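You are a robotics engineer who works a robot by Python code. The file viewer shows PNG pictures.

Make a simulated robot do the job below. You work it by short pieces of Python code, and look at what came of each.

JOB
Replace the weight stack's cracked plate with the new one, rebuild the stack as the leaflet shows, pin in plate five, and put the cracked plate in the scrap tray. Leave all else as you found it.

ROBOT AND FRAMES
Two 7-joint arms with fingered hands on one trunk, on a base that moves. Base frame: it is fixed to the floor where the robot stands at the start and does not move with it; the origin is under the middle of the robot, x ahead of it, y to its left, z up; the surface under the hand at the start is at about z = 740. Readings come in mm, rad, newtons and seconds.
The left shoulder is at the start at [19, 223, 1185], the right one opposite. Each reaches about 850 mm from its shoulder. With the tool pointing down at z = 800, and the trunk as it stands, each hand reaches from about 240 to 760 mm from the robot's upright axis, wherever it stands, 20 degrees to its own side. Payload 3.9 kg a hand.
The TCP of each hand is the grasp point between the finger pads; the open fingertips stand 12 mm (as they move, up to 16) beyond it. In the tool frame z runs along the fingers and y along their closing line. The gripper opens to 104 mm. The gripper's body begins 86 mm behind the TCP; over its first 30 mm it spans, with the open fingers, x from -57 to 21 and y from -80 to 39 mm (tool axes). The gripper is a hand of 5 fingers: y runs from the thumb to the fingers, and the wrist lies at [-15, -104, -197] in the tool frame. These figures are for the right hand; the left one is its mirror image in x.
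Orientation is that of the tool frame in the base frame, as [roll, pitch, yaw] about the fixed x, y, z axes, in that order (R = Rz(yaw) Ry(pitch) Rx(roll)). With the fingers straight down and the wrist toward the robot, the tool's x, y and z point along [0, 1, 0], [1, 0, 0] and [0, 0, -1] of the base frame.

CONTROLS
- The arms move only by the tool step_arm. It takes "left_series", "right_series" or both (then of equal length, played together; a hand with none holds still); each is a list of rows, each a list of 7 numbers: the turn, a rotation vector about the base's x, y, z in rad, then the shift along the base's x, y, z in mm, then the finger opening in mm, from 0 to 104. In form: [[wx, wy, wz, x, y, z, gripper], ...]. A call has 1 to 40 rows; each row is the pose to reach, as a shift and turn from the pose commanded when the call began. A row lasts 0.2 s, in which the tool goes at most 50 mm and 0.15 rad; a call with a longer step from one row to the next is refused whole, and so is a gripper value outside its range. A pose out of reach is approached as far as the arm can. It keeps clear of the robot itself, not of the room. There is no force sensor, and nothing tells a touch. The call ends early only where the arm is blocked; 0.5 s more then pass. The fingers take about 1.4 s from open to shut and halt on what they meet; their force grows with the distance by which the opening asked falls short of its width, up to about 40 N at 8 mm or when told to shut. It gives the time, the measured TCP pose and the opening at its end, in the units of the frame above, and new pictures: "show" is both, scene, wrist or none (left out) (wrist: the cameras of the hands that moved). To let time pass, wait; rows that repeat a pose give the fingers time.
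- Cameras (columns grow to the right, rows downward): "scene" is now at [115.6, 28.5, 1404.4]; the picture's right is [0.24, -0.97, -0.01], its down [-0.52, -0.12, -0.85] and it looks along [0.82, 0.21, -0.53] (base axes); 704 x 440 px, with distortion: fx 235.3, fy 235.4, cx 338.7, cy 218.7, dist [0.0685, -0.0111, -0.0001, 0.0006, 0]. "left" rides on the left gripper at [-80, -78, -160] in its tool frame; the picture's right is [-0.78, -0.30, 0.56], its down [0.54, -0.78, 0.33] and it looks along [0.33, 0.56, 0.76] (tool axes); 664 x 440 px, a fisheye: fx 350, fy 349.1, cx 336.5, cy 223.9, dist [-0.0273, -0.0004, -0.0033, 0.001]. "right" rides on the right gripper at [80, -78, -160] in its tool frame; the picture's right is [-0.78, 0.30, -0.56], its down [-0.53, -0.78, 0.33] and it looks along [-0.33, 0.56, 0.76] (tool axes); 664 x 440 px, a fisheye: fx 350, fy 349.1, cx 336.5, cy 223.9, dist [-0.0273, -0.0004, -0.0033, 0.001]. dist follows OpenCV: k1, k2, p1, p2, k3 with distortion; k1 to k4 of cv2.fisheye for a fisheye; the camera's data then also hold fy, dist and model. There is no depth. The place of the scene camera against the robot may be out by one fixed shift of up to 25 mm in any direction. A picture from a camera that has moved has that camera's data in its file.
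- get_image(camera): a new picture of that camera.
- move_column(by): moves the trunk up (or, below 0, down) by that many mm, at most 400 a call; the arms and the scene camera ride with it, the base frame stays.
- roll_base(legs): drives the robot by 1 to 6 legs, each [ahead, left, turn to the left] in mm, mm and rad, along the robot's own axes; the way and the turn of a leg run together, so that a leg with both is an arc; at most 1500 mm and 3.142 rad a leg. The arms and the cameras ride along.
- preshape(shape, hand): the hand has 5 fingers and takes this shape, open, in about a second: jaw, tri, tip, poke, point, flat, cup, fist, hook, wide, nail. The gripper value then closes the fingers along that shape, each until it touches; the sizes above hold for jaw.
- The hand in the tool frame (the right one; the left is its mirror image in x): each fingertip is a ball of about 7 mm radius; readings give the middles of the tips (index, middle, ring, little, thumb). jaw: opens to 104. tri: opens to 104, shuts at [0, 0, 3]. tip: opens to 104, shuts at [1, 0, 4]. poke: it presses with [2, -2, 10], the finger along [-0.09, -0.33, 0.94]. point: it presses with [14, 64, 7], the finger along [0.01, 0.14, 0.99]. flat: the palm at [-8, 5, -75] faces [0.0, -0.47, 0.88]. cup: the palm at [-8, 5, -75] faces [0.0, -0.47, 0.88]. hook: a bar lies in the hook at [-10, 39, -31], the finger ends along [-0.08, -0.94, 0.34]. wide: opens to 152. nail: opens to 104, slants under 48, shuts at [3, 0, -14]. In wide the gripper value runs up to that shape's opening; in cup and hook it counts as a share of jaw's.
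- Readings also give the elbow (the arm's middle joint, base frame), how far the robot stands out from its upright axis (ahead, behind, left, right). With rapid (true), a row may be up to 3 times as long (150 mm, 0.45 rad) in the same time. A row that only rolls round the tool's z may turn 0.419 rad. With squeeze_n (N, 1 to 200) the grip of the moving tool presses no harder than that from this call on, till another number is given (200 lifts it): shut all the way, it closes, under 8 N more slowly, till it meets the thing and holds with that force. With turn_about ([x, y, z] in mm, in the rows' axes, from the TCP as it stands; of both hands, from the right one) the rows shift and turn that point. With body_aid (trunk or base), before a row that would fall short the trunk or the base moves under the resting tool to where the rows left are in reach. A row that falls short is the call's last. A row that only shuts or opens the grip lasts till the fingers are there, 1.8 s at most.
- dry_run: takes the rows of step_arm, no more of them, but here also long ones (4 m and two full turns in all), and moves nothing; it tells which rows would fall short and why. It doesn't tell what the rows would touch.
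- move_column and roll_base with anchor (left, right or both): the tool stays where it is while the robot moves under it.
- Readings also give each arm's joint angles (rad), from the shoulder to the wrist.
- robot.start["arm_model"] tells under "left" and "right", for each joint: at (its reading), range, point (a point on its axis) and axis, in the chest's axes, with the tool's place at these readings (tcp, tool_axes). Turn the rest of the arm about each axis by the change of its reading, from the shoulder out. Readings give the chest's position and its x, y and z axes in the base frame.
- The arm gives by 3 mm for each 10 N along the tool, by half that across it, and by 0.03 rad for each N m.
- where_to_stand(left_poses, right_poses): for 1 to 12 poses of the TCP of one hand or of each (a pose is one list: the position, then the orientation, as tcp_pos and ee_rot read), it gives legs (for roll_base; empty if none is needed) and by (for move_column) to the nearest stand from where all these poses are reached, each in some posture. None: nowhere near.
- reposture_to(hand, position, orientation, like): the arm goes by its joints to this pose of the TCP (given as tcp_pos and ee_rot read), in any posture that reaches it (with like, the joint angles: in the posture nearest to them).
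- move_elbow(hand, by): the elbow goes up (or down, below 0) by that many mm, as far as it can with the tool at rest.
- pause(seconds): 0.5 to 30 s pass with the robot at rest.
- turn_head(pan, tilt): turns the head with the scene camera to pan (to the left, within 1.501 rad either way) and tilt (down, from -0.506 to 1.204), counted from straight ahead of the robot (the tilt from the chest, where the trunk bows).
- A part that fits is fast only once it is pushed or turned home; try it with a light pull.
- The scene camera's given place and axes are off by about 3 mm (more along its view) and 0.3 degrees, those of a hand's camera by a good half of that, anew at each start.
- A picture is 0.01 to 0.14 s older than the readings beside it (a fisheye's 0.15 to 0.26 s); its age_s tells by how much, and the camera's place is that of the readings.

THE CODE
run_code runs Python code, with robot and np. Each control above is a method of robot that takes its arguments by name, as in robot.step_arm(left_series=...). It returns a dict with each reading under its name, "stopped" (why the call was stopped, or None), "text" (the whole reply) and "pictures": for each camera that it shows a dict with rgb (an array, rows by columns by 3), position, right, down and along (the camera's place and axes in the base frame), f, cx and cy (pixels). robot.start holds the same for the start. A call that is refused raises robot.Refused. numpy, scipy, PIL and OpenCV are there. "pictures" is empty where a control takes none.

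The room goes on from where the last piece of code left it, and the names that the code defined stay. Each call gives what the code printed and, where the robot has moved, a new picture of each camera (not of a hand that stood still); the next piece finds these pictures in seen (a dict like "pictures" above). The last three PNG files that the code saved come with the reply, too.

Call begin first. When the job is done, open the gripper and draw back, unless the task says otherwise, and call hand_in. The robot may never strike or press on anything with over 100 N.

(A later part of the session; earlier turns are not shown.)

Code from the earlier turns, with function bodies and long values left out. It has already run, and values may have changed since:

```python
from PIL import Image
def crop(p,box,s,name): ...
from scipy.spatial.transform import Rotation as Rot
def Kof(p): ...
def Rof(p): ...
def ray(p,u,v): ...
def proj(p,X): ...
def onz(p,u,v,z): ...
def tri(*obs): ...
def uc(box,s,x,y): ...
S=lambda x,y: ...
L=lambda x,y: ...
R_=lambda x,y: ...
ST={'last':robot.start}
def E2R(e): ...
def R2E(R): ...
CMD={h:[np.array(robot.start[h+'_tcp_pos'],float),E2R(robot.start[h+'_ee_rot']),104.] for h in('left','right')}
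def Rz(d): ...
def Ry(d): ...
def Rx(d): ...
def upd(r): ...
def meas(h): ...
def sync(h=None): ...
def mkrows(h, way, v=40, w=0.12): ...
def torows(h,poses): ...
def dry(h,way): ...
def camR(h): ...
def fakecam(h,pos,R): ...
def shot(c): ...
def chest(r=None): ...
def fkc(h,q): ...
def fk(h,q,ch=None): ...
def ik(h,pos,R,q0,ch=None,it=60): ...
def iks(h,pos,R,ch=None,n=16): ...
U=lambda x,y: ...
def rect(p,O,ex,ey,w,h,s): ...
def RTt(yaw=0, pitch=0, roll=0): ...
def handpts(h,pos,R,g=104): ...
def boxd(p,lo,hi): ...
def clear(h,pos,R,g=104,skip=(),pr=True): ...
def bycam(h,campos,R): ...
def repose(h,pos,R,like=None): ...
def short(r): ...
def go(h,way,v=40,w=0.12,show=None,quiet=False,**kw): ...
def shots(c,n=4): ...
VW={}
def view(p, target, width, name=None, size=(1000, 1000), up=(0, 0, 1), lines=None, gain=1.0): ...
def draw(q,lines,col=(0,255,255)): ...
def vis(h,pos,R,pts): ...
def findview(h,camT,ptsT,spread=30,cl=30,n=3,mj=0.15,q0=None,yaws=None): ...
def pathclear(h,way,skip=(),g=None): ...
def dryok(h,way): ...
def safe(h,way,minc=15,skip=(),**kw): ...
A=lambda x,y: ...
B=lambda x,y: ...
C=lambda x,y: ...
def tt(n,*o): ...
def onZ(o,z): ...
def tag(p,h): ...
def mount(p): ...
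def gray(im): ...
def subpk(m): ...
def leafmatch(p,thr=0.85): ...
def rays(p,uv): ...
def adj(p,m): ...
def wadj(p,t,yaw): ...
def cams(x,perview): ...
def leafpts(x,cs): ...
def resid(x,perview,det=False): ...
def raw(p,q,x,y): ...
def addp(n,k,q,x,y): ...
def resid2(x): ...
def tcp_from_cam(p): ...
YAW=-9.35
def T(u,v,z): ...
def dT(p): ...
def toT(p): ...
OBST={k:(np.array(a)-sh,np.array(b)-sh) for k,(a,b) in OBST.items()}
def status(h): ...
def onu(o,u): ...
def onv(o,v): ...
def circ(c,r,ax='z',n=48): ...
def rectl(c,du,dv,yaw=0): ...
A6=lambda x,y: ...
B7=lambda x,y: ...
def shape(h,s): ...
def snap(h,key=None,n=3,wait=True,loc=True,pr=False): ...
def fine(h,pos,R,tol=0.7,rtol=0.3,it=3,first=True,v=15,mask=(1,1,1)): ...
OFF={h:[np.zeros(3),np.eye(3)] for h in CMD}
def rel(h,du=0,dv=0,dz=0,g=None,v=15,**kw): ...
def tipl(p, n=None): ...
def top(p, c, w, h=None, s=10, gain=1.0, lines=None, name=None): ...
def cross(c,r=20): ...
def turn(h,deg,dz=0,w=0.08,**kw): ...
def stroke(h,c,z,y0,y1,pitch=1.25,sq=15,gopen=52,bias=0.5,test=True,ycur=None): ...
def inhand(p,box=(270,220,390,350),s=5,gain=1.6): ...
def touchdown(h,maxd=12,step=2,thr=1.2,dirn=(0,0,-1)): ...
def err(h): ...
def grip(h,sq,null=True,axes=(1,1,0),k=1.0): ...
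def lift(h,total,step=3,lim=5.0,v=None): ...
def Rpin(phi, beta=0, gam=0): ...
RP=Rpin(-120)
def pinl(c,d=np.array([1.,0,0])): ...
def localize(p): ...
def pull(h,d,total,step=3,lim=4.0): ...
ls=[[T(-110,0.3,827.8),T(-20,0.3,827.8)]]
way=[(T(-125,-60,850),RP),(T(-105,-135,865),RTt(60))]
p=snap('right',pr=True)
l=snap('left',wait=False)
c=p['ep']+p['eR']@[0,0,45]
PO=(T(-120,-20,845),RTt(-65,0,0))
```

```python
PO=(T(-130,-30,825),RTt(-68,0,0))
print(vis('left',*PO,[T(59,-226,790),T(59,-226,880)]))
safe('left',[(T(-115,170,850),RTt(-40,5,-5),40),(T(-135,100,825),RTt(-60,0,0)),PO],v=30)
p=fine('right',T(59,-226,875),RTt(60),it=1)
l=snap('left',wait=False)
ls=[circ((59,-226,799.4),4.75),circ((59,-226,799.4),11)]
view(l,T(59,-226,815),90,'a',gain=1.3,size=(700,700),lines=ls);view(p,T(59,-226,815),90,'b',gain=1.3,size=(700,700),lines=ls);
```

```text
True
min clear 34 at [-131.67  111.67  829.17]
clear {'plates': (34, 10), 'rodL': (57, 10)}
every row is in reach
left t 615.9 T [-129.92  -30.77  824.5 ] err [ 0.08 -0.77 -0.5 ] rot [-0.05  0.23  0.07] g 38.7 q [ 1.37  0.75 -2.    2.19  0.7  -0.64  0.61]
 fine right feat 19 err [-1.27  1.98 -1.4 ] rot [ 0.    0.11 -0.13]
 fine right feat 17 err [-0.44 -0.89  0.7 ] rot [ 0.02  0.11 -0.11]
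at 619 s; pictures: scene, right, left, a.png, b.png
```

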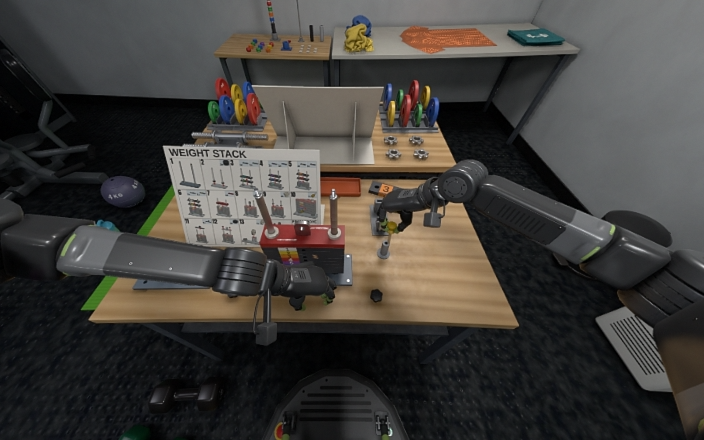

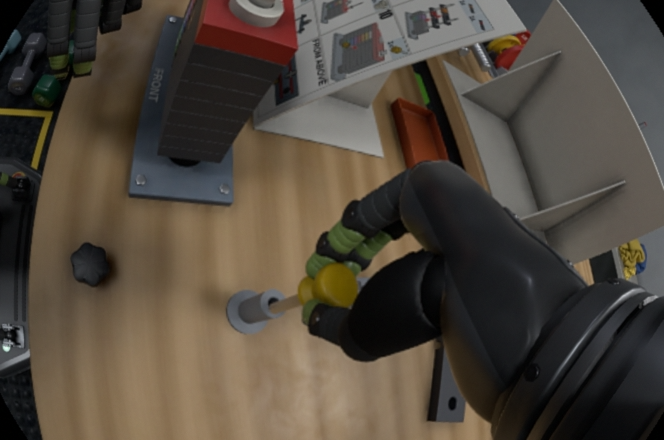

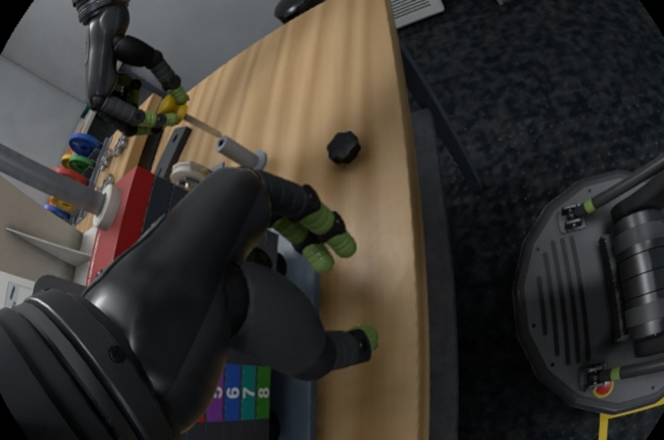

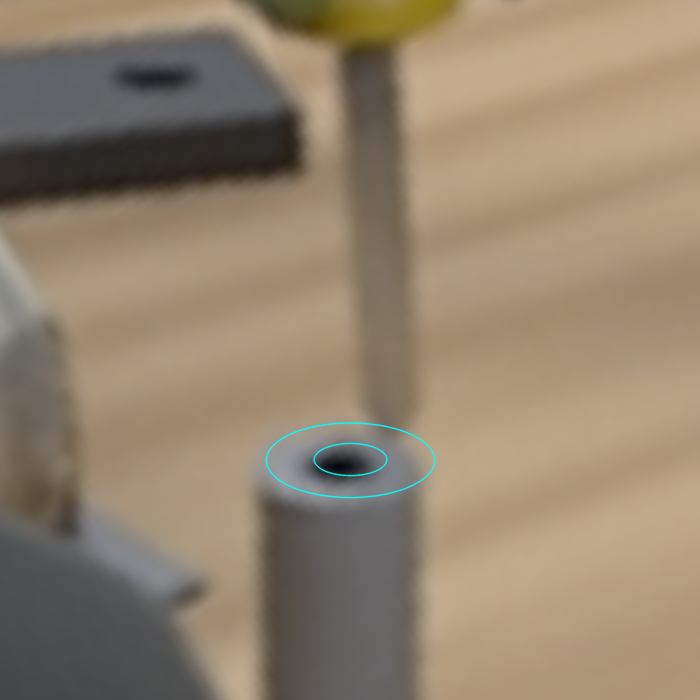

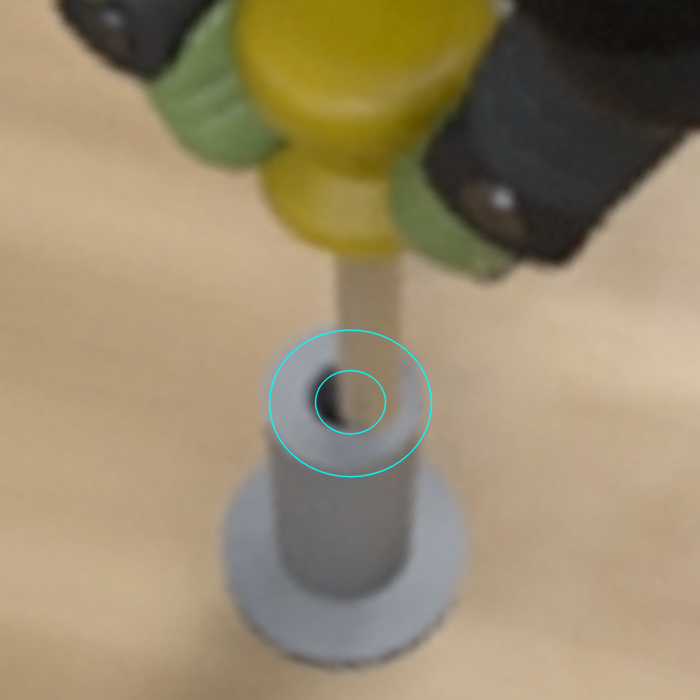

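```python
def axis2(obsA,obsB):
    # each: (view, (x1,y1),(x2,y2)) two points on the same 3D line; returns point, direction in T
    ns=[];ds=[]
    for q,a,b in (obsA,obsB):
        n=np.cross(dT(ray(q,*a)),dT(ray(q,*b)));n/=np.linalg.norm(n);ns.append(n);ds.append(n@toT(q['position']))
    d=np.cross(*ns);d/=np.linalg.norm(d);p0=np.linalg.lstsq(np.array(ns),np.array(ds),rcond=None)[0]
    return p0,d
def atz(ax,z): return ax[0]+ax[1]*(z-ax[0][2])/ax[1][2]
def rotabout(h,piv,rv_T,shift=(0,0,0),**kw):
    Rr=Rot.from_rotvec(Rz(YAW)@np.radians(rv_T)).as_matrix();P0=T(*piv);p,R,_=CMD[h]
    return go(h,[(P0+Rr@(p-P0)+Rz(YAW)@np.array(shift,float),Rr@R)],**kw)
hole=tt('hole',A(338,465),B(343,397));tip=tt('tip',A(390,430),B(370,418))
ax=axis2((VW['a'],(390,400),(367,50)),(VW['b'],(370,400),(369,258)));d=ax[1]*np.sign(ax[1][2]);print(d,atz(ax,tip[2]))
rv=np.degrees(np.cross(d,[0,0,1]));print(rv)
tp=atz(ax,tip[2])
rotabout('right',tp,rv,shift=(hole[0]-tp[0],hole[1]-tp[1],0),v=5)
p=snap('right');l=snap('left',wait=False)
view(l,T(59,-226,815),90,'a',gain=1.3,size=(700,700));view(p,T(59,-226,815),90,'b',gain=1.3,size=(700,700));
```

```text
hole [  59.87 -224.76  798.53] [0.5, 0.5]
tip [  55.32 -229.7   803.84] [0.0, 0.0]
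[0.07 0.03 1.  ] [  55.02 -229.79  803.84]
[ 1.72 -3.79  0.  ]
right t 619.2 T [  59.2  -224.72  876.  ] err [-0.94  0.1  -0.4 ] rot [-0.21  0.1  -0.08] g 10.0 q [ 0.98  0.84 -1.15  1.73  1.32 -0.89 -0.3 ]
at 620 s; pictures: scene, right, a.png, b.png
```

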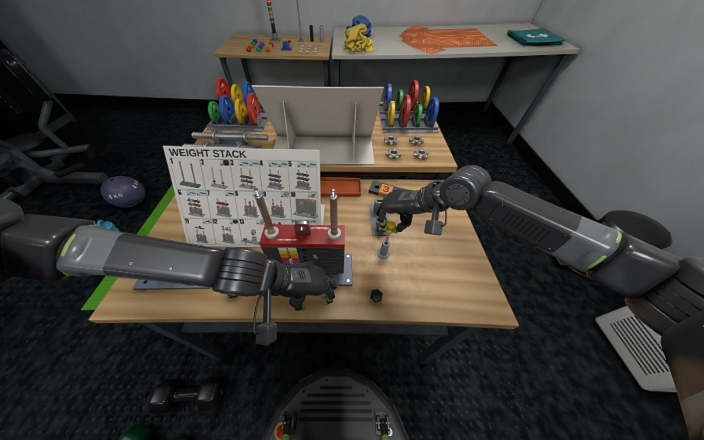

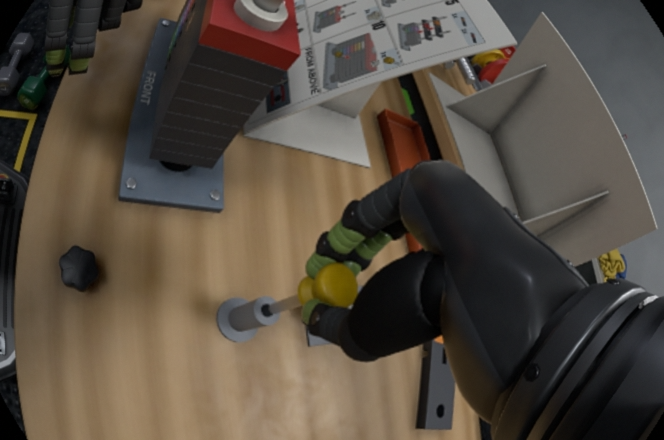

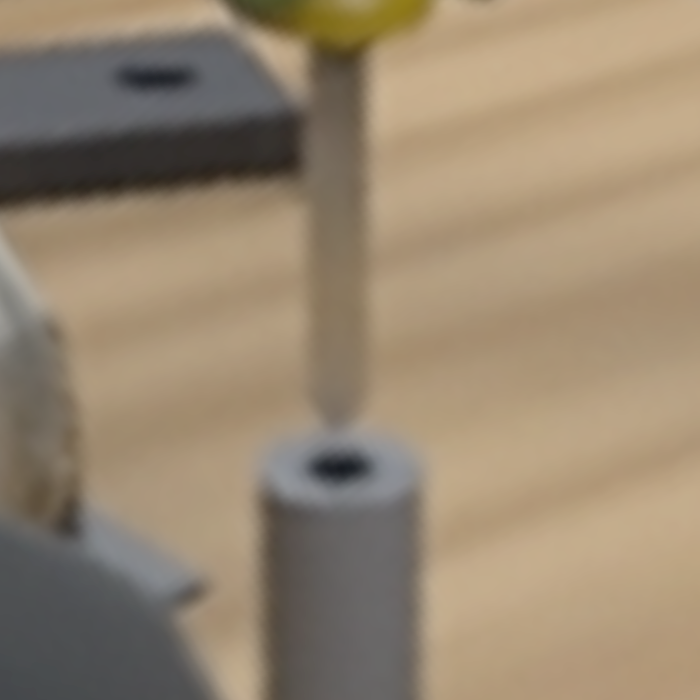

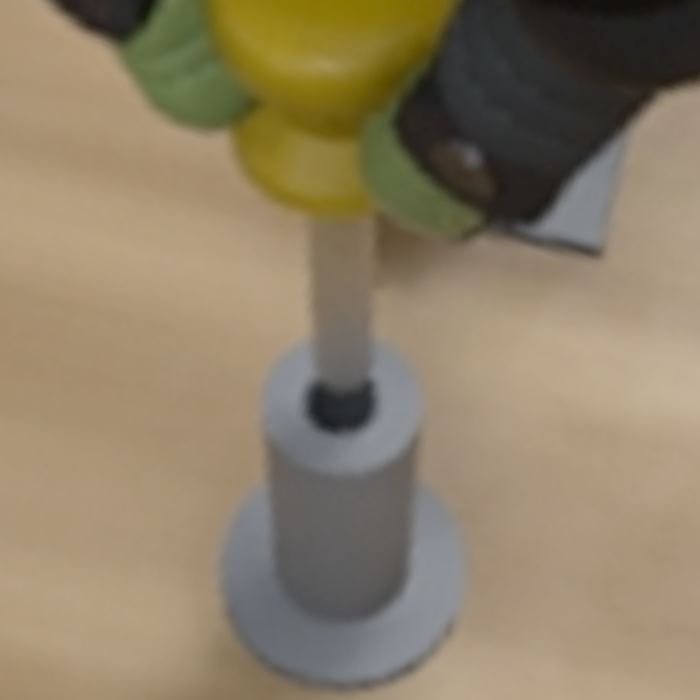

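```python
ST['e0right']=err('right')
if pull('right',(0,0,-1),50,5,lim=3.5):
    touchdown('right',12)
l=snap('left');p=snap('right',wait=False,pr=True);view(l,T(59,-226,815),90,'a',gain=1.3,size=(700,700));
```

```text
[[-1.6, -0.4, -0.5], [1.3, 0.0, -1.0], [1.9, -1.9, 1.0], [1.8, -0.5, 0.6], [1.8, -1.2, -0.5], [2.4, -1.1, -0.5], [1.2, -0.5, 0.8], [1.4, -0.9, 0.7], [1.5, -1.1, 1.3], [0.3, -1.1, 0.6]]
no contact [np.float64(1.7), np.float64(1.4), np.float64(2.1), np.float64(1.2), np.float64(1.3), np.float64(3.8)] [  59.12 -225.45  814.8 ]
 snap right feat 0 cam [  59.92 -226.06  815.68] read [  59.48 -225.79  814.7 ] cmd [  60.14 -224.83  814.4 ]
at 633 s; pictures: scene, right, a.png
```

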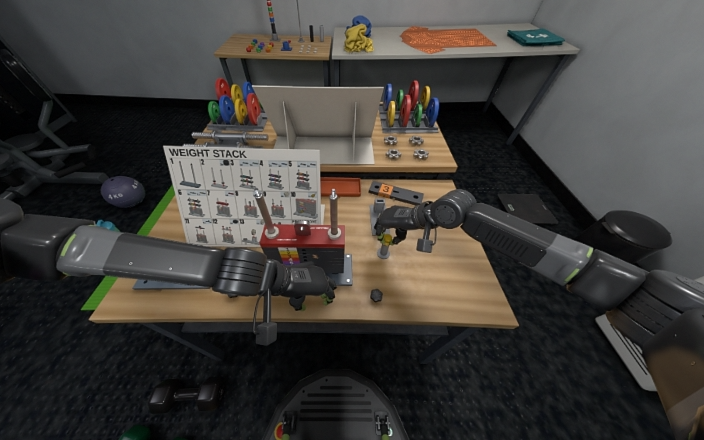

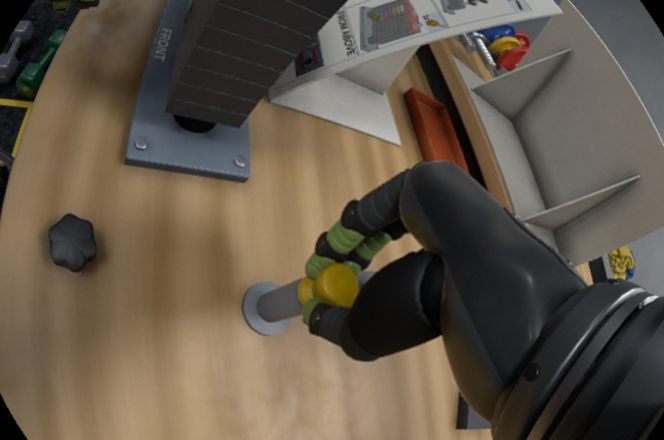

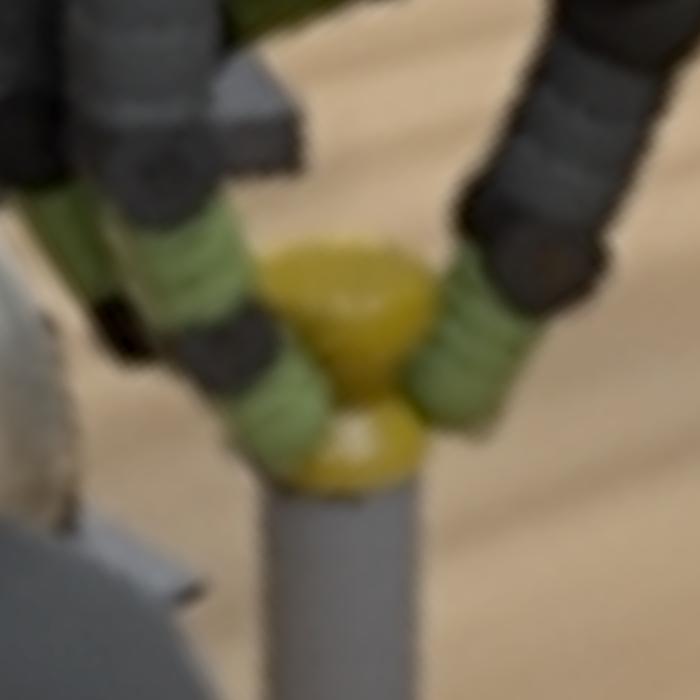

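```python
PINPOSE=(p['ep'].copy(),p['eR'].copy())
go('right',[(None,None,50)],quiet=True);rel('right',dz=60,v=12,quiet=True)
p=snap('right','pin_post');view(p,T(59,-226,805),90,'a',gain=1.3,size=(600,600))
OBST['post']=(np.array([42,-243,740]),np.array([76,-209,826]))
oL=findview('left',(-190,60,1060),[(0,-75,910),(0,-75,1090),(0,-110,1000),(0,0,920)],n=4,spread=35,yaws=(-20,80))
```

```text
none 798
at 637 s; pictures: scene, right, a.png
```

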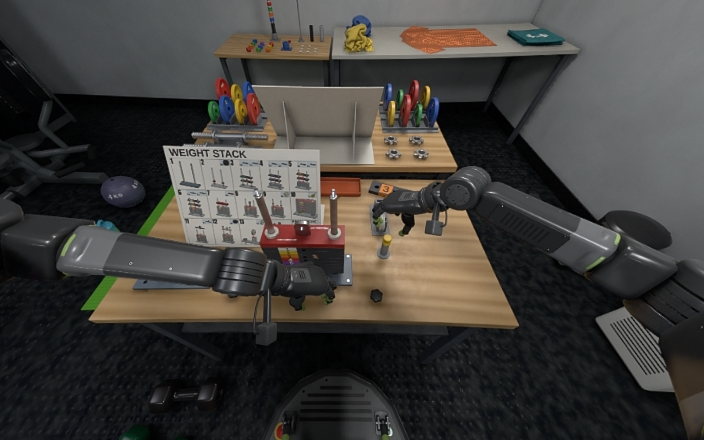

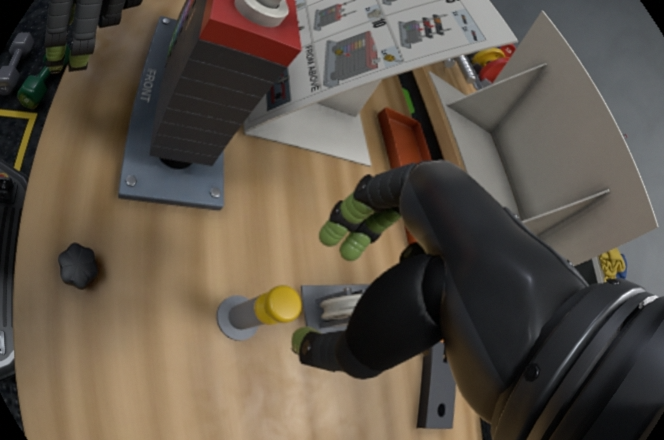

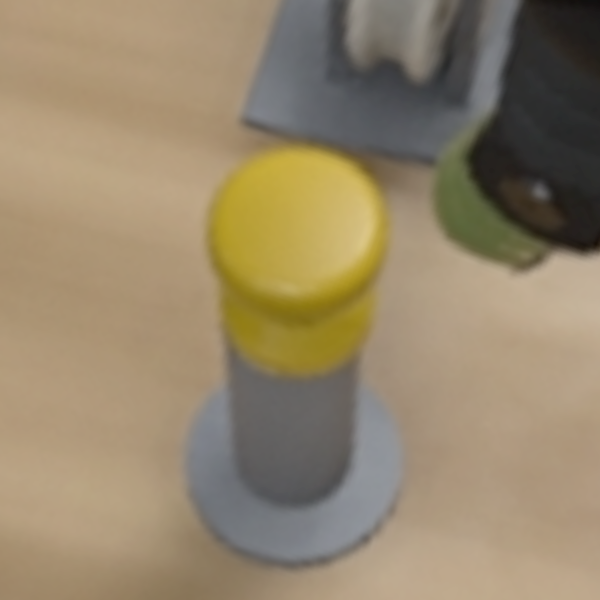

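```python
oL=findview('left',(-150,160,1080),[(0,-75,910),(0,-75,1090),(0,-110,1000),(0,0,920)],n=4,spread=30,yaws=(0,80),q0=[1.1,1.4,-1,2.2,1,-.7,.5])
def Rb(h,yaw,gam=32):
    # fingers down, leaning so that a vertical rod leaves on the index side
    return RTt(yaw)@Ry(gam if h=='right' else -gam)
for yaw in (0,20,40):
    R=Rb('right',yaw);print(yaw,dT(R[:,2]),R.T@[0,0,1]);clear('right',T(0,-75,930),R,45,skip=('plates',))
    dryok('right',[(T(0,-200,950),R),(T(0,-75,930),R),(T(0,-75,1100),R),(T(-20,-250,1000),R),(T(-20,-250,770),R)])
```

```text
tcp [  37.09  142.38 1045.94] ypr [-31.95  46.87   9.51] cam [-150.75  158.44 1085.78] q [ 0.47  1.36 -0.7   2.23 -0.16 -0.23  1.28] elbow [-371.98  457.18 1134.42]
tcp [  26.57  147.78 1002.28] ypr [-22.58  45.45  -8.65] cam [-153.45  148.51 1070.97] q [ 0.23  1.3  -0.6   2.24 -0.4  -0.37  1.73] elbow [-384.7   452.33 1109.01]
tcp [  40.15  141.88 1017.12] ypr [-29.62  43.74  -7.29] cam [-137.36  162.93 1089.06] q [ 0.42  1.31 -0.68  2.16  0.03 -0.2   1.34] elbow [-369.52  452.92 1118.09]
tcp [  25.86  128.54 1053.94] ypr [-37.21  48.25   5.42] cam [-158.61  165.25 1095.76] q [ 0.38  1.35 -0.59  2.21  0.01 -0.1   1.17] elbow [-376.49  456.79 1129.81]
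0 [-0.    0.53 -0.85] [ 0.53  0.   -0.85]
clear {'rodR': (12, 4)}
every row is in reach
20 [-0.18  0.5  -0.85] [ 0.53  0.   -0.85]
clear {'rodR': (10, 0)}
every row is in reach
40 [-0.34  0.41 -0.85] [ 0.53  0.   -0.85]
clear {'rodR': (9, 4)}
every row is in reach
at 637 s; pictures: scene
```

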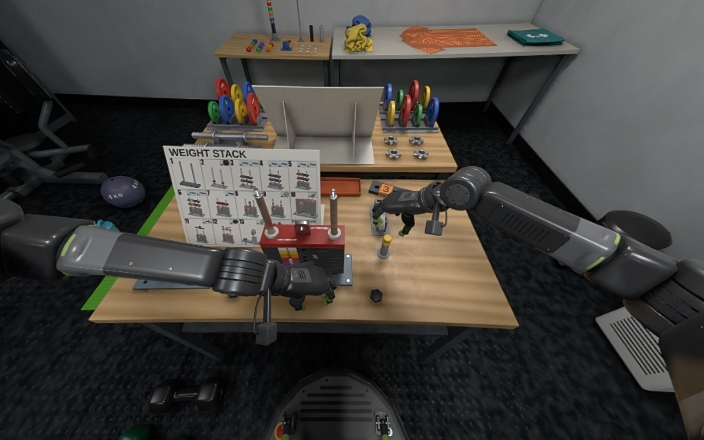

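```python
OBL2=(T(30,155,1010),RTt(-28,44,-6))
safe('left',[(T(-135,100,825),RTt(-60,0,0)),(T(-105,190,850),RTt(-40,5,-5)),(T(-20,220,950),RTt(-28,30,-6)),OBL2],v=35)
go('right',[(T(30,-230,950),RTt(30))],v=30,quiet=True)
shape('right','tip');go('right',[(None,None,46)],quiet=True)
RBR=Rb('right',0)
safe('right',[(T(0,-160,950),RBR),(T(0,-120,945),RBR)],v=25)
OFF['right']=[np.zeros(3),np.eye(3)]
fine('right',T(0,-120,945),RBR,it=1)
p=fine('right',T(0.3,-78,940),RBR,v=10,it=2)
l=snap('left',wait=False)
ls=[circ((0.3,-75.3,926.3),15),circ((0.3,-75.3,918.2),15)]+tipl(p)
view(l,T(0,-80,945),130,'a',gain=1.3,size=(800,800),lines=ls);view(p,T(0,-75,930),110,'b',gain=1.3,size=(800,800),lines=ls);
```

```text
min clear 33 at [-130.71  112.86  828.57]
clear {'plates': (33, 10), 'rodL': (57, 10)}
every row is in reach
left t 642.7 T [  30.42  156.26 1010.2 ] err [0.42 1.26 0.2 ] rot [-0.01 -0.1  -0.04] g 38.8 q [-0.04  0.92 -0.02  2.18  1.   -0.45  0.08]
min clear 15 at [   0. -120.  945.]
clear {'plates': (15, 0), 'rodR': (28, 0)}
every row is in reach
right t 649.6 T [  -0.   -118.73  945.  ] err [-0.    1.27  0.  ] rot [-0.14 -0.08  0.03] g 43.6 q [ 0.78  0.71 -0.98  2.17  0.6  -1.19  1.42]
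 fine right feat 89 err [-0.97  1.1  -0.04] rot [-0.13 -0.14  0.18]
 fine right feat 79 err [ 0.21 -0.28 -0.6 ] rot [-0.18 -0.09  0.18]
 fine right feat 93 err [ 1.37 -0.51  0.33] rot [-0.17 -0.1   0.18]
 fine right feat 74 err [ 0.03 -0.57 -0.72] rot [ 0.32 -0.12 -0.31]
 fine right feat 78 err [ 0.2  -1.22  0.8 ] rot [-0.03  0.14 -0.1 ]
at 656 s; pictures: scene, right, left, a.png, b.png
```

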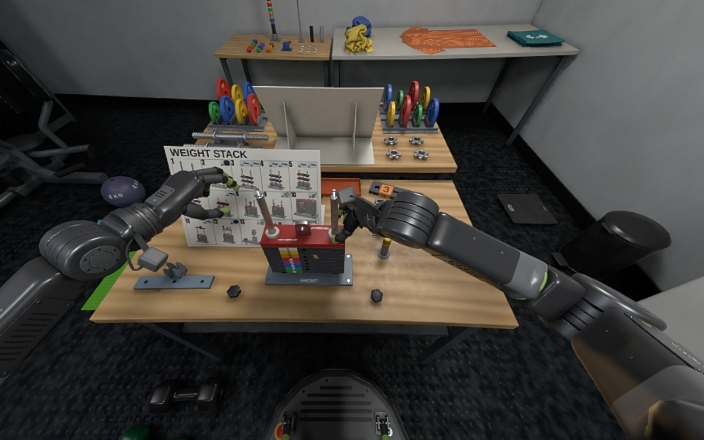

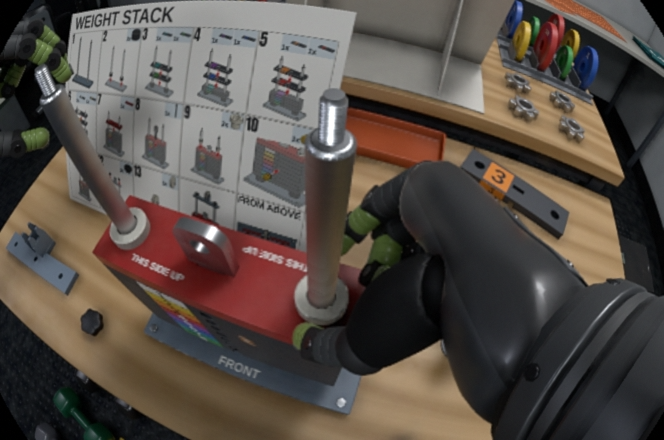

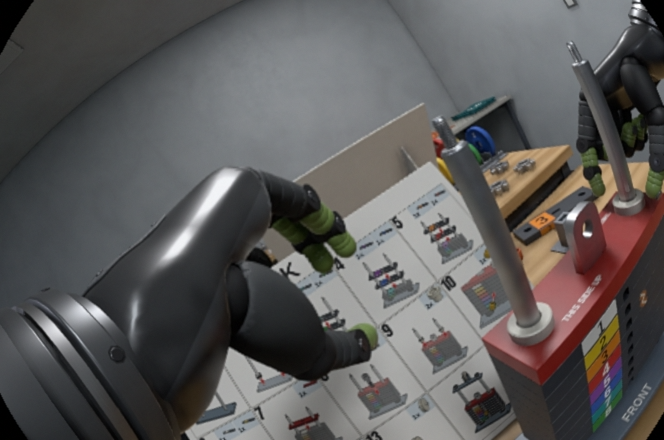

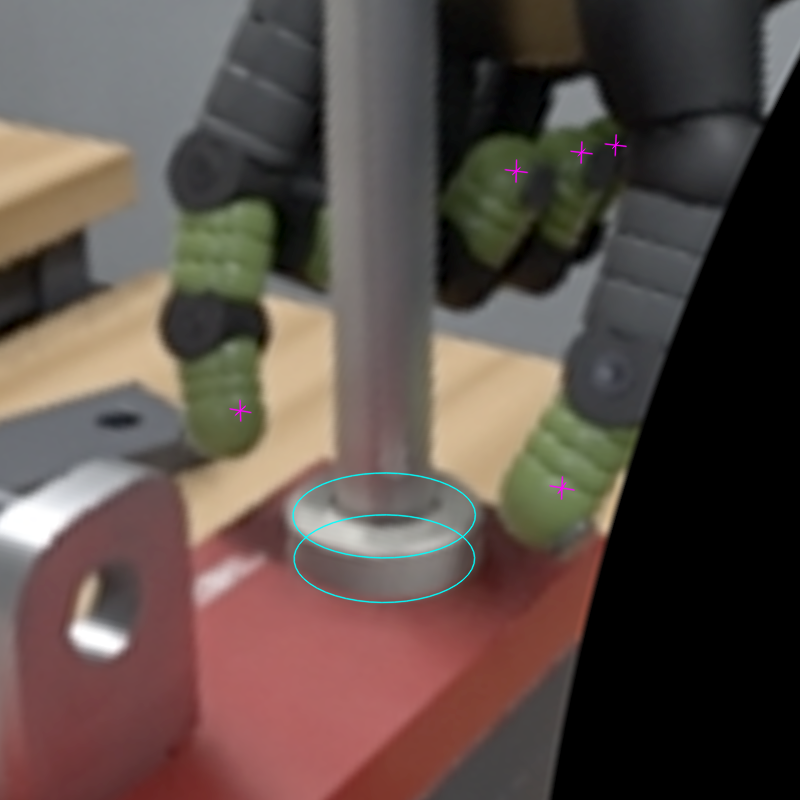

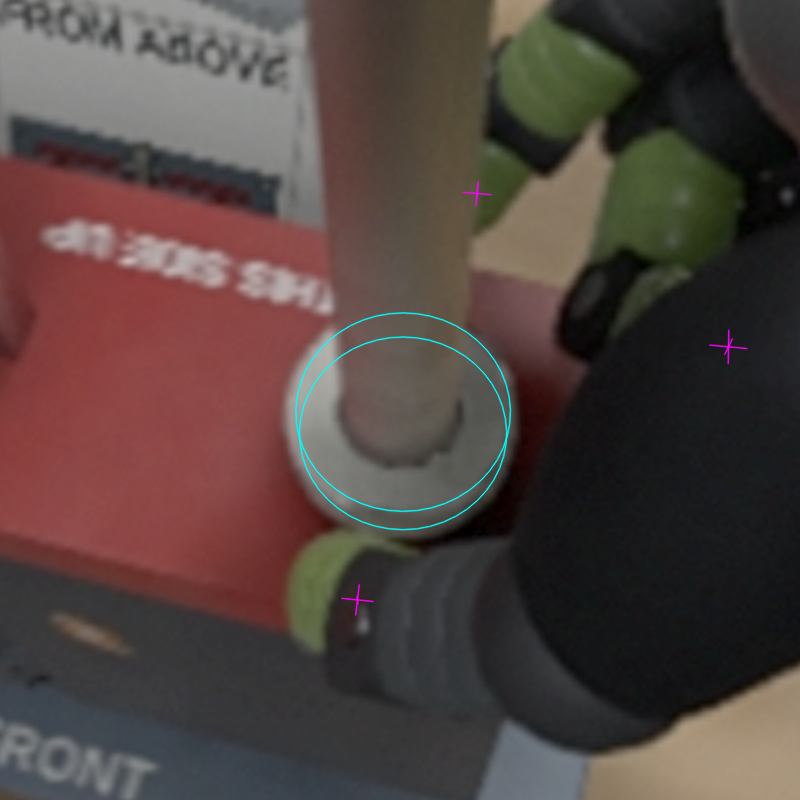

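```python
rel('right',dv=1.2,g=38,quiet=True)
rel('right',dz=-7,v=4,quiet=True)
touchdown('right',8,step=1.5,thr=1.0)
rel('right',dz=1.5,quiet=True)
p=snap('right',pr=True)
grip('right',12)
l=snap('left');ims=[view(l,T(0,-75,930),90,gain=1.3,size=(600,600))['out']]
lift('right',6,2)
l=snap('left');ims.append(view(l,T(0,-75,930),90,gain=1.3,size=(600,600))['out']);print(ST['last']['right_fingertips'])
Image.fromarray(np.hstack(ims)).save('a.png')
```

```text
contact [np.float64(0.3), np.float64(0.1)] [ -0.52 -77.47 932.8 ]
 snap right feat 84 cam [ -0.04 -77.24 933.34] read [ -0.24 -77.32 932.9 ] cmd [ -0.06 -76.81 931.86]
grip 26.0 defl [ 0.49 -1.14 -0.6 ] [0.   0.   0.11] [[-0.3, 19.8, 3.9], [-9.0, -4.3, -51.6], [-24.9, -7.4, -58.9], [-35.9, -8.2, -65.2], [1.1, -20.6, 3.2]]
  after null [ 0.46 -0.33 -0.5 ] [0.   0.1  0.06]
[[0.8, 0.0, -0.4], [0.4, -0.0, -1.9], [-0.1, -0.2, -1.4]]
[[1.0, 13.8, 2.7], [-8.9, -1.8, -59.1], [-25.1, -3.7, -64.9], [-36.6, -4.8, -71.2], [1.0, -15.5, 2.4]]
at 666 s; pictures: scene, right, a.png
```

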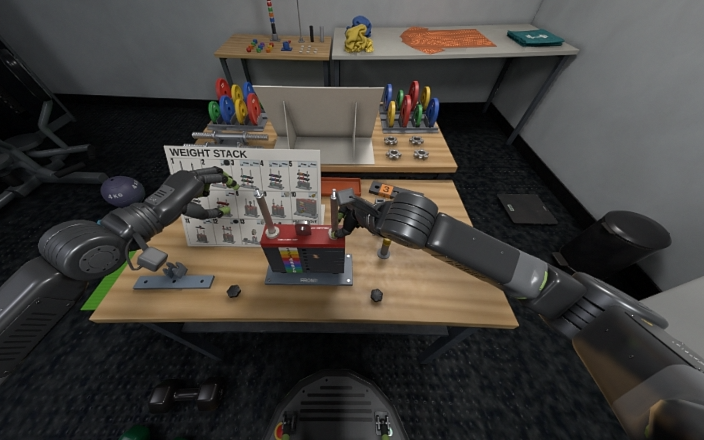

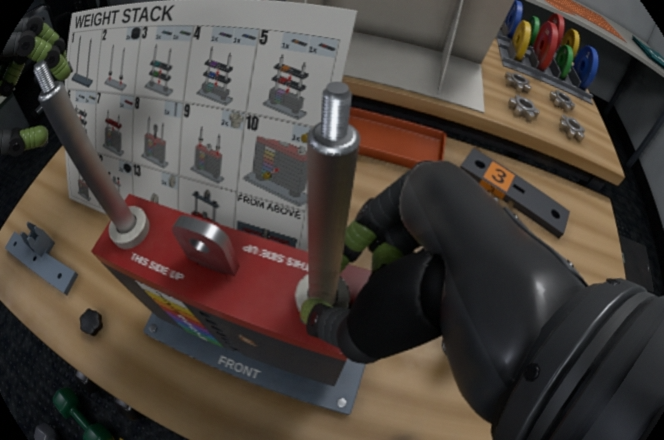

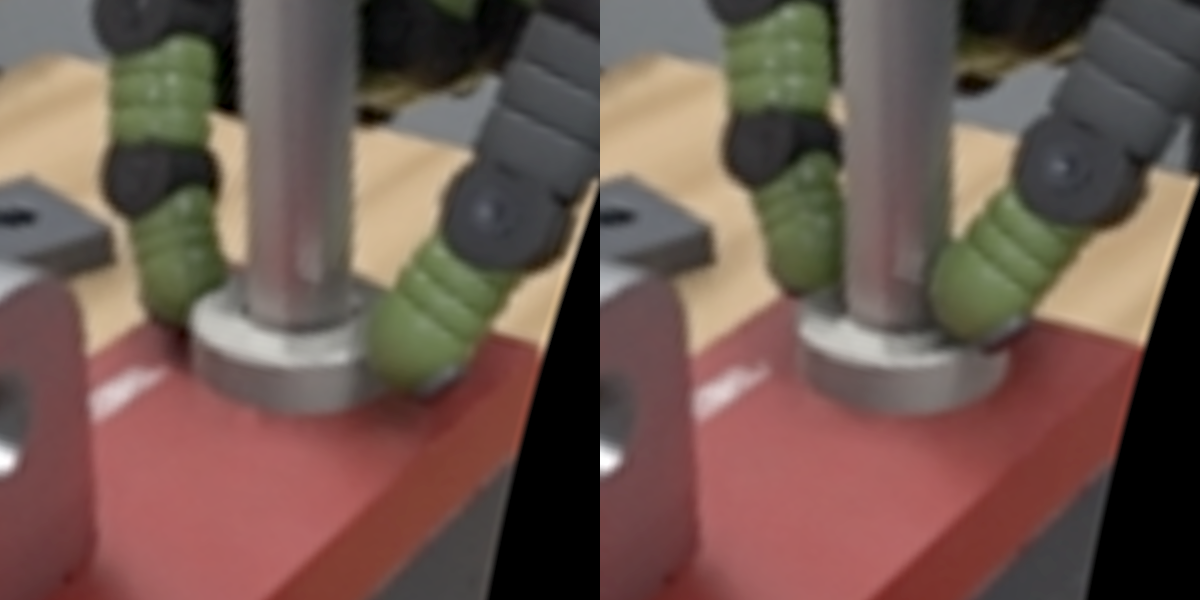

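```python
go('right',[(None,None,40)],quiet=True)
ims=[]
rel('right',dz=-4,quiet=True)
for i in range(4):
    rel('right',dz=-2,v=2,quiet=True);p=snap('right',n=1);print(toT(p['ep']),err('right'),p['tips'][[0,4]].tolist())
    l=snap('left',wait=False);tp=[toT(p['ep']+p['eR']@t) for t in p['tips'][[0,4]]]
    ls=tipl(p)+[circ((t[0],t[1],918.2),3) for t in tp]
    ims.append(view(l,T(0,-75,930),80,gain=1.3,size=(480,480),lines=ls)['out'])
    if err('right')[0][2]>3.2: break
Image.fromarray(np.hstack(ims)).save('a.png')
```

```text
[  0.2  -79.21 932.96] (array([-0.32, -2.05,  0.84]), array([ 0.04, -0.01, -0.17])) [[0.0, 26.3, 4.3], [0.7, -28.2, 2.7]]
[  0.75 -78.58 933.26] (array([ 0.63, -1.09,  4.14]), array([ 0.15,  0.04, -0.14])) [[0.0, 26.3, 4.3], [-0.4, -28.3, 3.5]]
at 670 s; pictures: scene, right, a.png
```

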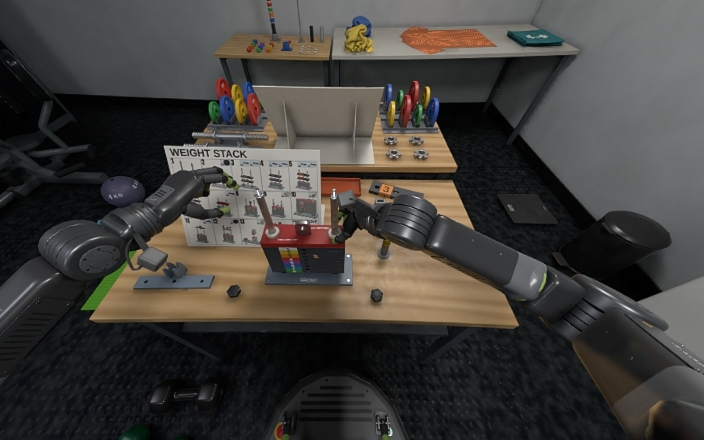

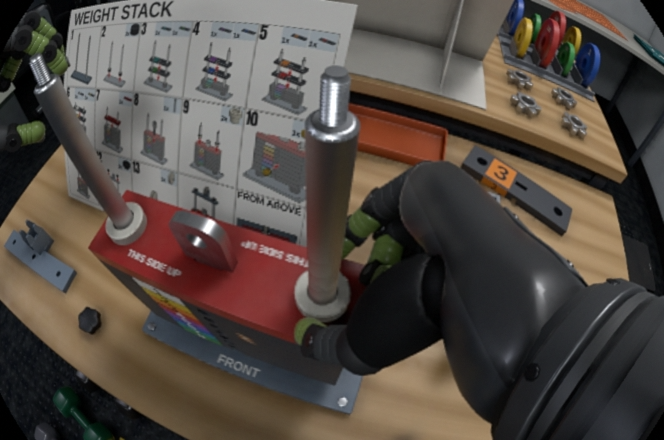

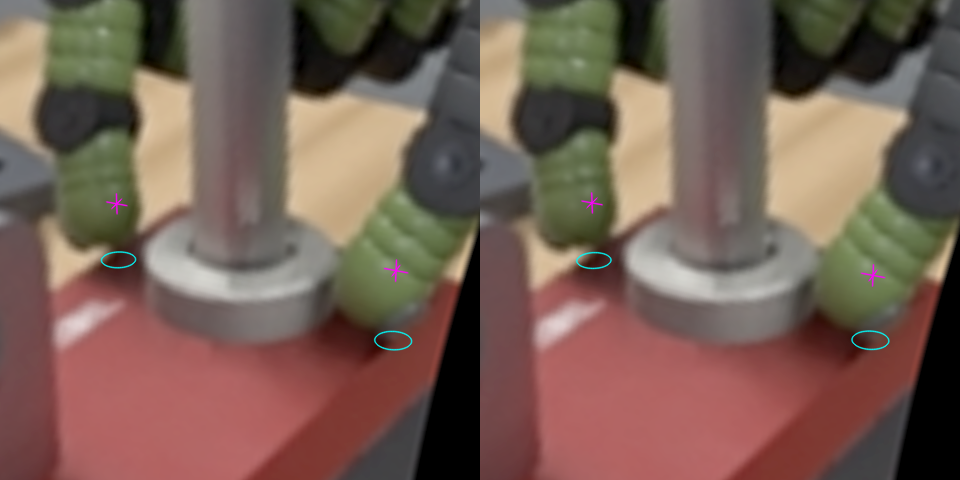

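```python
rel('right',dz=14,v=5,quiet=True);rel('right',dv=-60,dz=15,v=15,quiet=True)
r=shape('right','nail')
for g in (60,46,40,32,26):
    r=go('right',[(None,None,g)],quiet=True);print(g,r['right_grip_width'],r['right_fingertips'])
go('right',[(None,None,32)],quiet=True)
p=snap('right');view(p,p['ep'],110,'b',gain=1.4,size=(700,700),lines=tipl(p))
sc=shot('scene');view(sc,p['ep'],250,'a',gain=1.4,size=(700,700));
```

```text
60 59.7 [[-0.6, 37.2, -4.3], [-7.6, -3.0, -46.8], [-25.5, -7.2, -54.9], [-37.0, -7.8, -62.4], [0.6, -37.5, -5.6]]
46 39.2 [[2.1, 23.5, -14.9], [-8.3, -3.0, -49.0], [-25.1, -6.8, -56.9], [-36.0, -7.8, -63.2], [0.4, -24.3, -15.4]]
40 42.0 [[1.5, 28.4, -13.7], [-8.0, -3.1, -47.4], [-25.2, -6.3, -54.8], [-36.1, -8.1, -61.9], [1.0, -27.7, -14.7]]
32 31.9 [[1.0, 22.6, -14.1], [-8.0, -3.8, -47.1], [-25.2, -6.3, -54.8], [-36.4, -8.6, -61.2], [1.9, -23.7, -14.5]]
26 26.4 [[1.9, 20.0, -14.3], [-8.0, -3.8, -47.1], [-25.2, -6.3, -54.8], [-36.6, -7.7, -62.2], [2.2, -20.4, -15.8]]
at 680 s; pictures: scene, right, b.png, a.png
```

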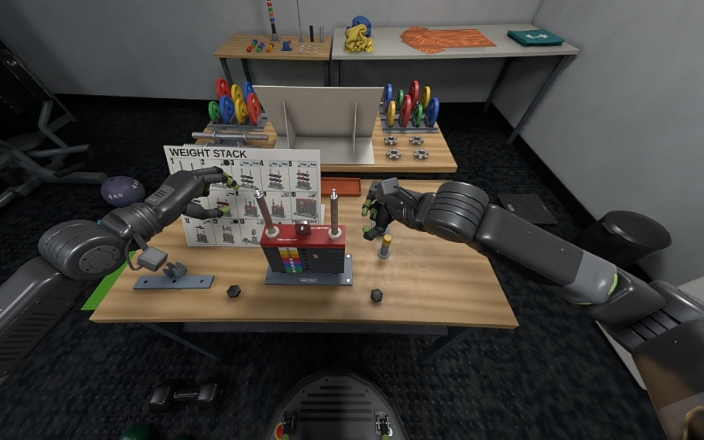

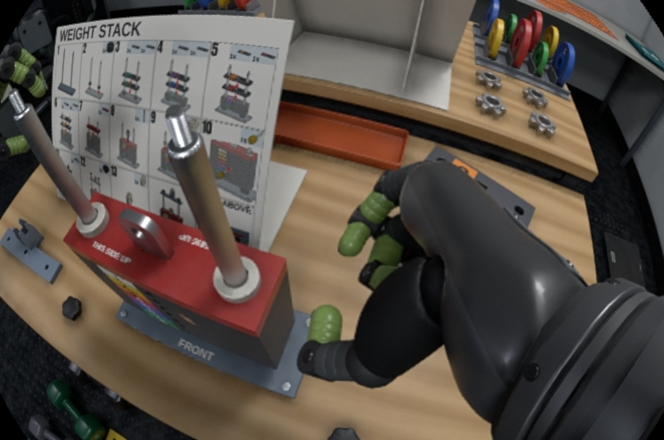

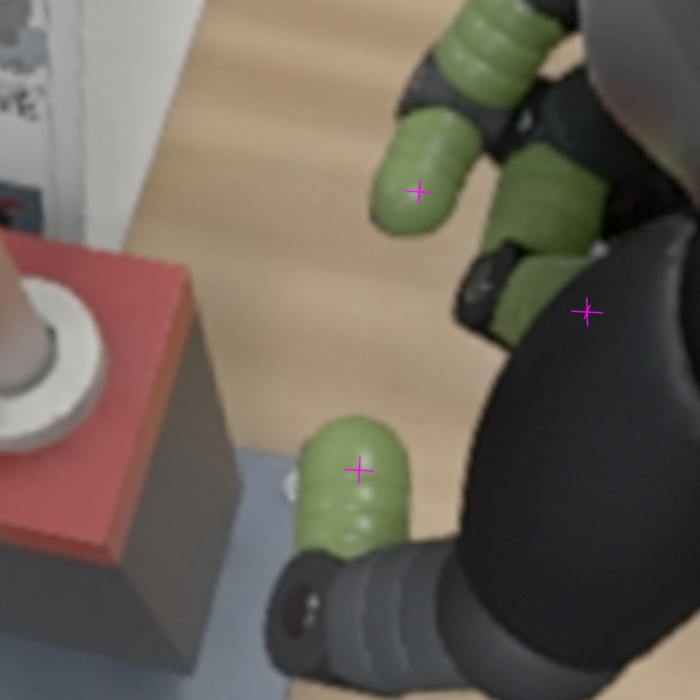

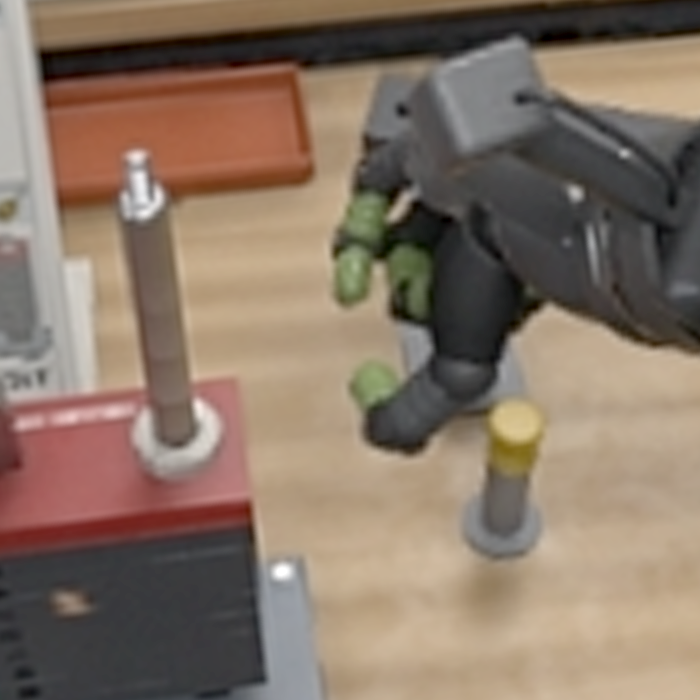

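```python
go('right',[(None,None,41)],quiet=True)
NM=np.array([1.5,0,-14.5])
def nailtcp(c,R): return T(*c)-R@NM
print(toT(nailtcp((0.3,-75.2,940),RBR)))
go('right',[(nailtcp((0.3,-115,942),RBR)+OFF['right'][0],None)],v=10,quiet=True)
p=fine('right',nailtcp((0.3,-75.2,937),RBR),RBR,v=8,it=2)
l=snap('left',wait=False);view(l,T(0,-80,960),150,'b',gain=1.3,size=(700,700),lines=tipl(p))
touchdown('right',14,step=2)
p=snap('right');print('tips mid',toT(p['ep']+p['eR']@p['tips'][[0,4]].mean(0)))
l=snap('left',wait=False);view(l,T(0,-75,930),90,'a',gain=1.3,size=(700,700),lines=tipl(p));
```

```text
[  0.3  -68.79 926.91]
 fine right feat 96 err [-1.03 -0.36  0.46] rot [-0.05  0.17 -0.09]
 fine right feat 89 err [ 0.64 -0.58 -0.68] rot [-0.04  0.18 -0.07]
contact [np.float64(1.6), np.float64(2.8), np.float64(1.0), np.float64(1.5), np.float64(0.3)] [  0.31 -68.92 915.6 ]
tips mid [ -0.31 -74.34 929.57]
at 688 s; pictures: scene, right, b.png, a.png
```

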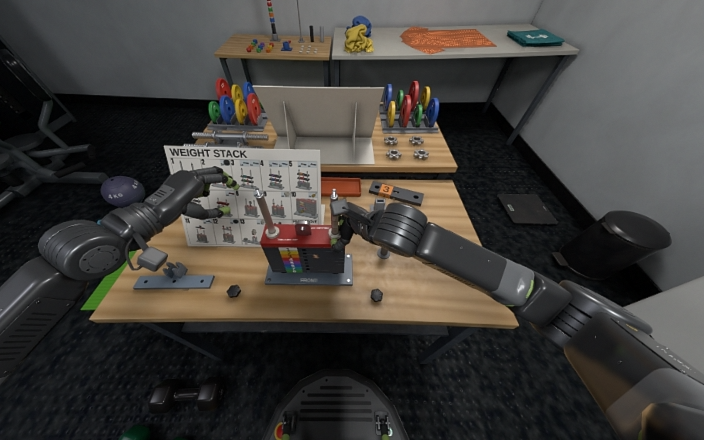

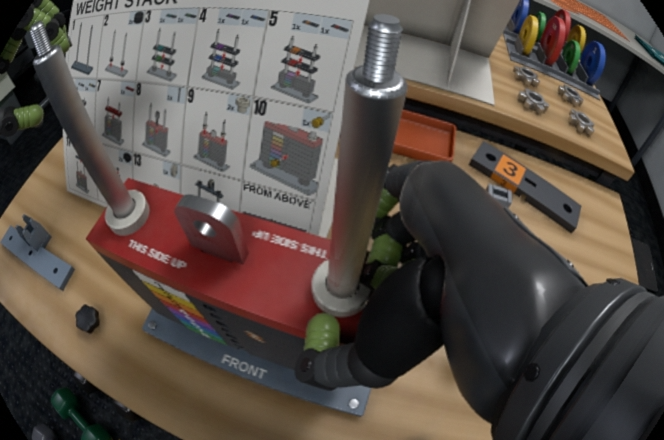

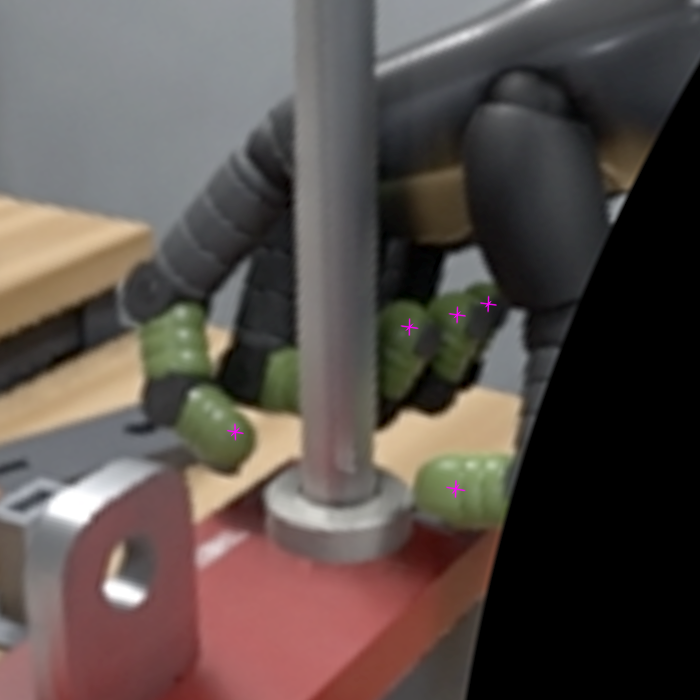

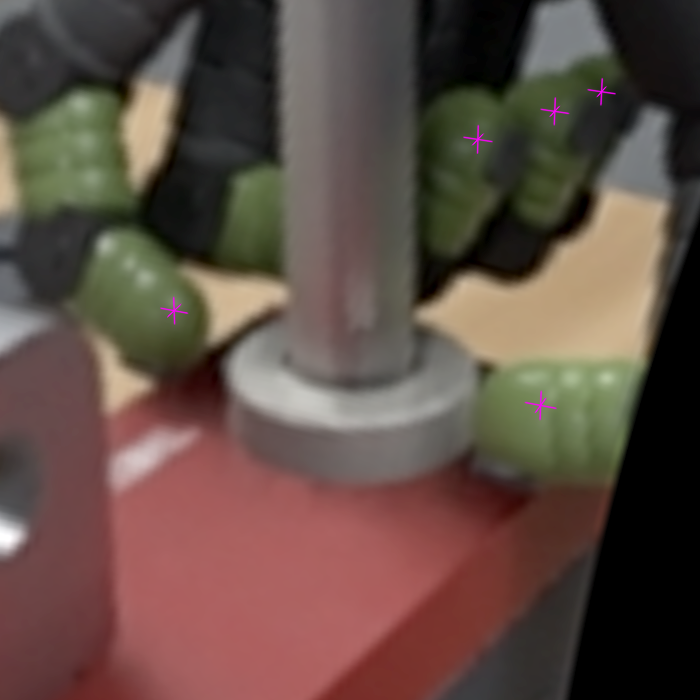

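```python
rel('right',dz=1,quiet=True)
grip('right',7,null=False)
l=snap('left');ims=[view(l,T(0,-75,930),90,gain=1.3,size=(600,600))['out']]
for i in range(2):
    lift('right',5,2.5)
    l=snap('left');ims.append(view(l,T(0,-75,930),90,gain=1.3,size=(600,600))['out']);print(ST['last']['right_fingertips'])
Image.fromarray(np.hstack(ims)).save('a.png')
```

```text
grip 27.0 defl [-0.64 -0.41 -1.3 ] [0.06 0.05 0.03] [[1.9, 20.0, -14.1], [-8.5, -2.7, -52.3], [-25.2, -7.4, -60.5], [-35.9, -7.6, -66.0], [3.2, -23.2, -15.5]]
[[-0.4, -0.5, -3.5], [1.2, -0.5, -2.9]]
[[2.5, 20.2, -13.2], [-8.7, -1.7, -58.0], [-24.9, -3.6, -64.7], [-37.0, -4.6, -69.9], [2.0, -22.2, -13.3]]
[[-1.7, -1.1, -3.0], [0.9, 0.0, -4.4]]
[[1.4, 18.7, -13.0], [-8.9, -2.4, -58.9], [-24.9, -3.6, -64.7], [-37.0, -4.6, -69.9], [2.0, -22.2, -13.3]]
at 695 s; pictures: scene, right, a.png
```

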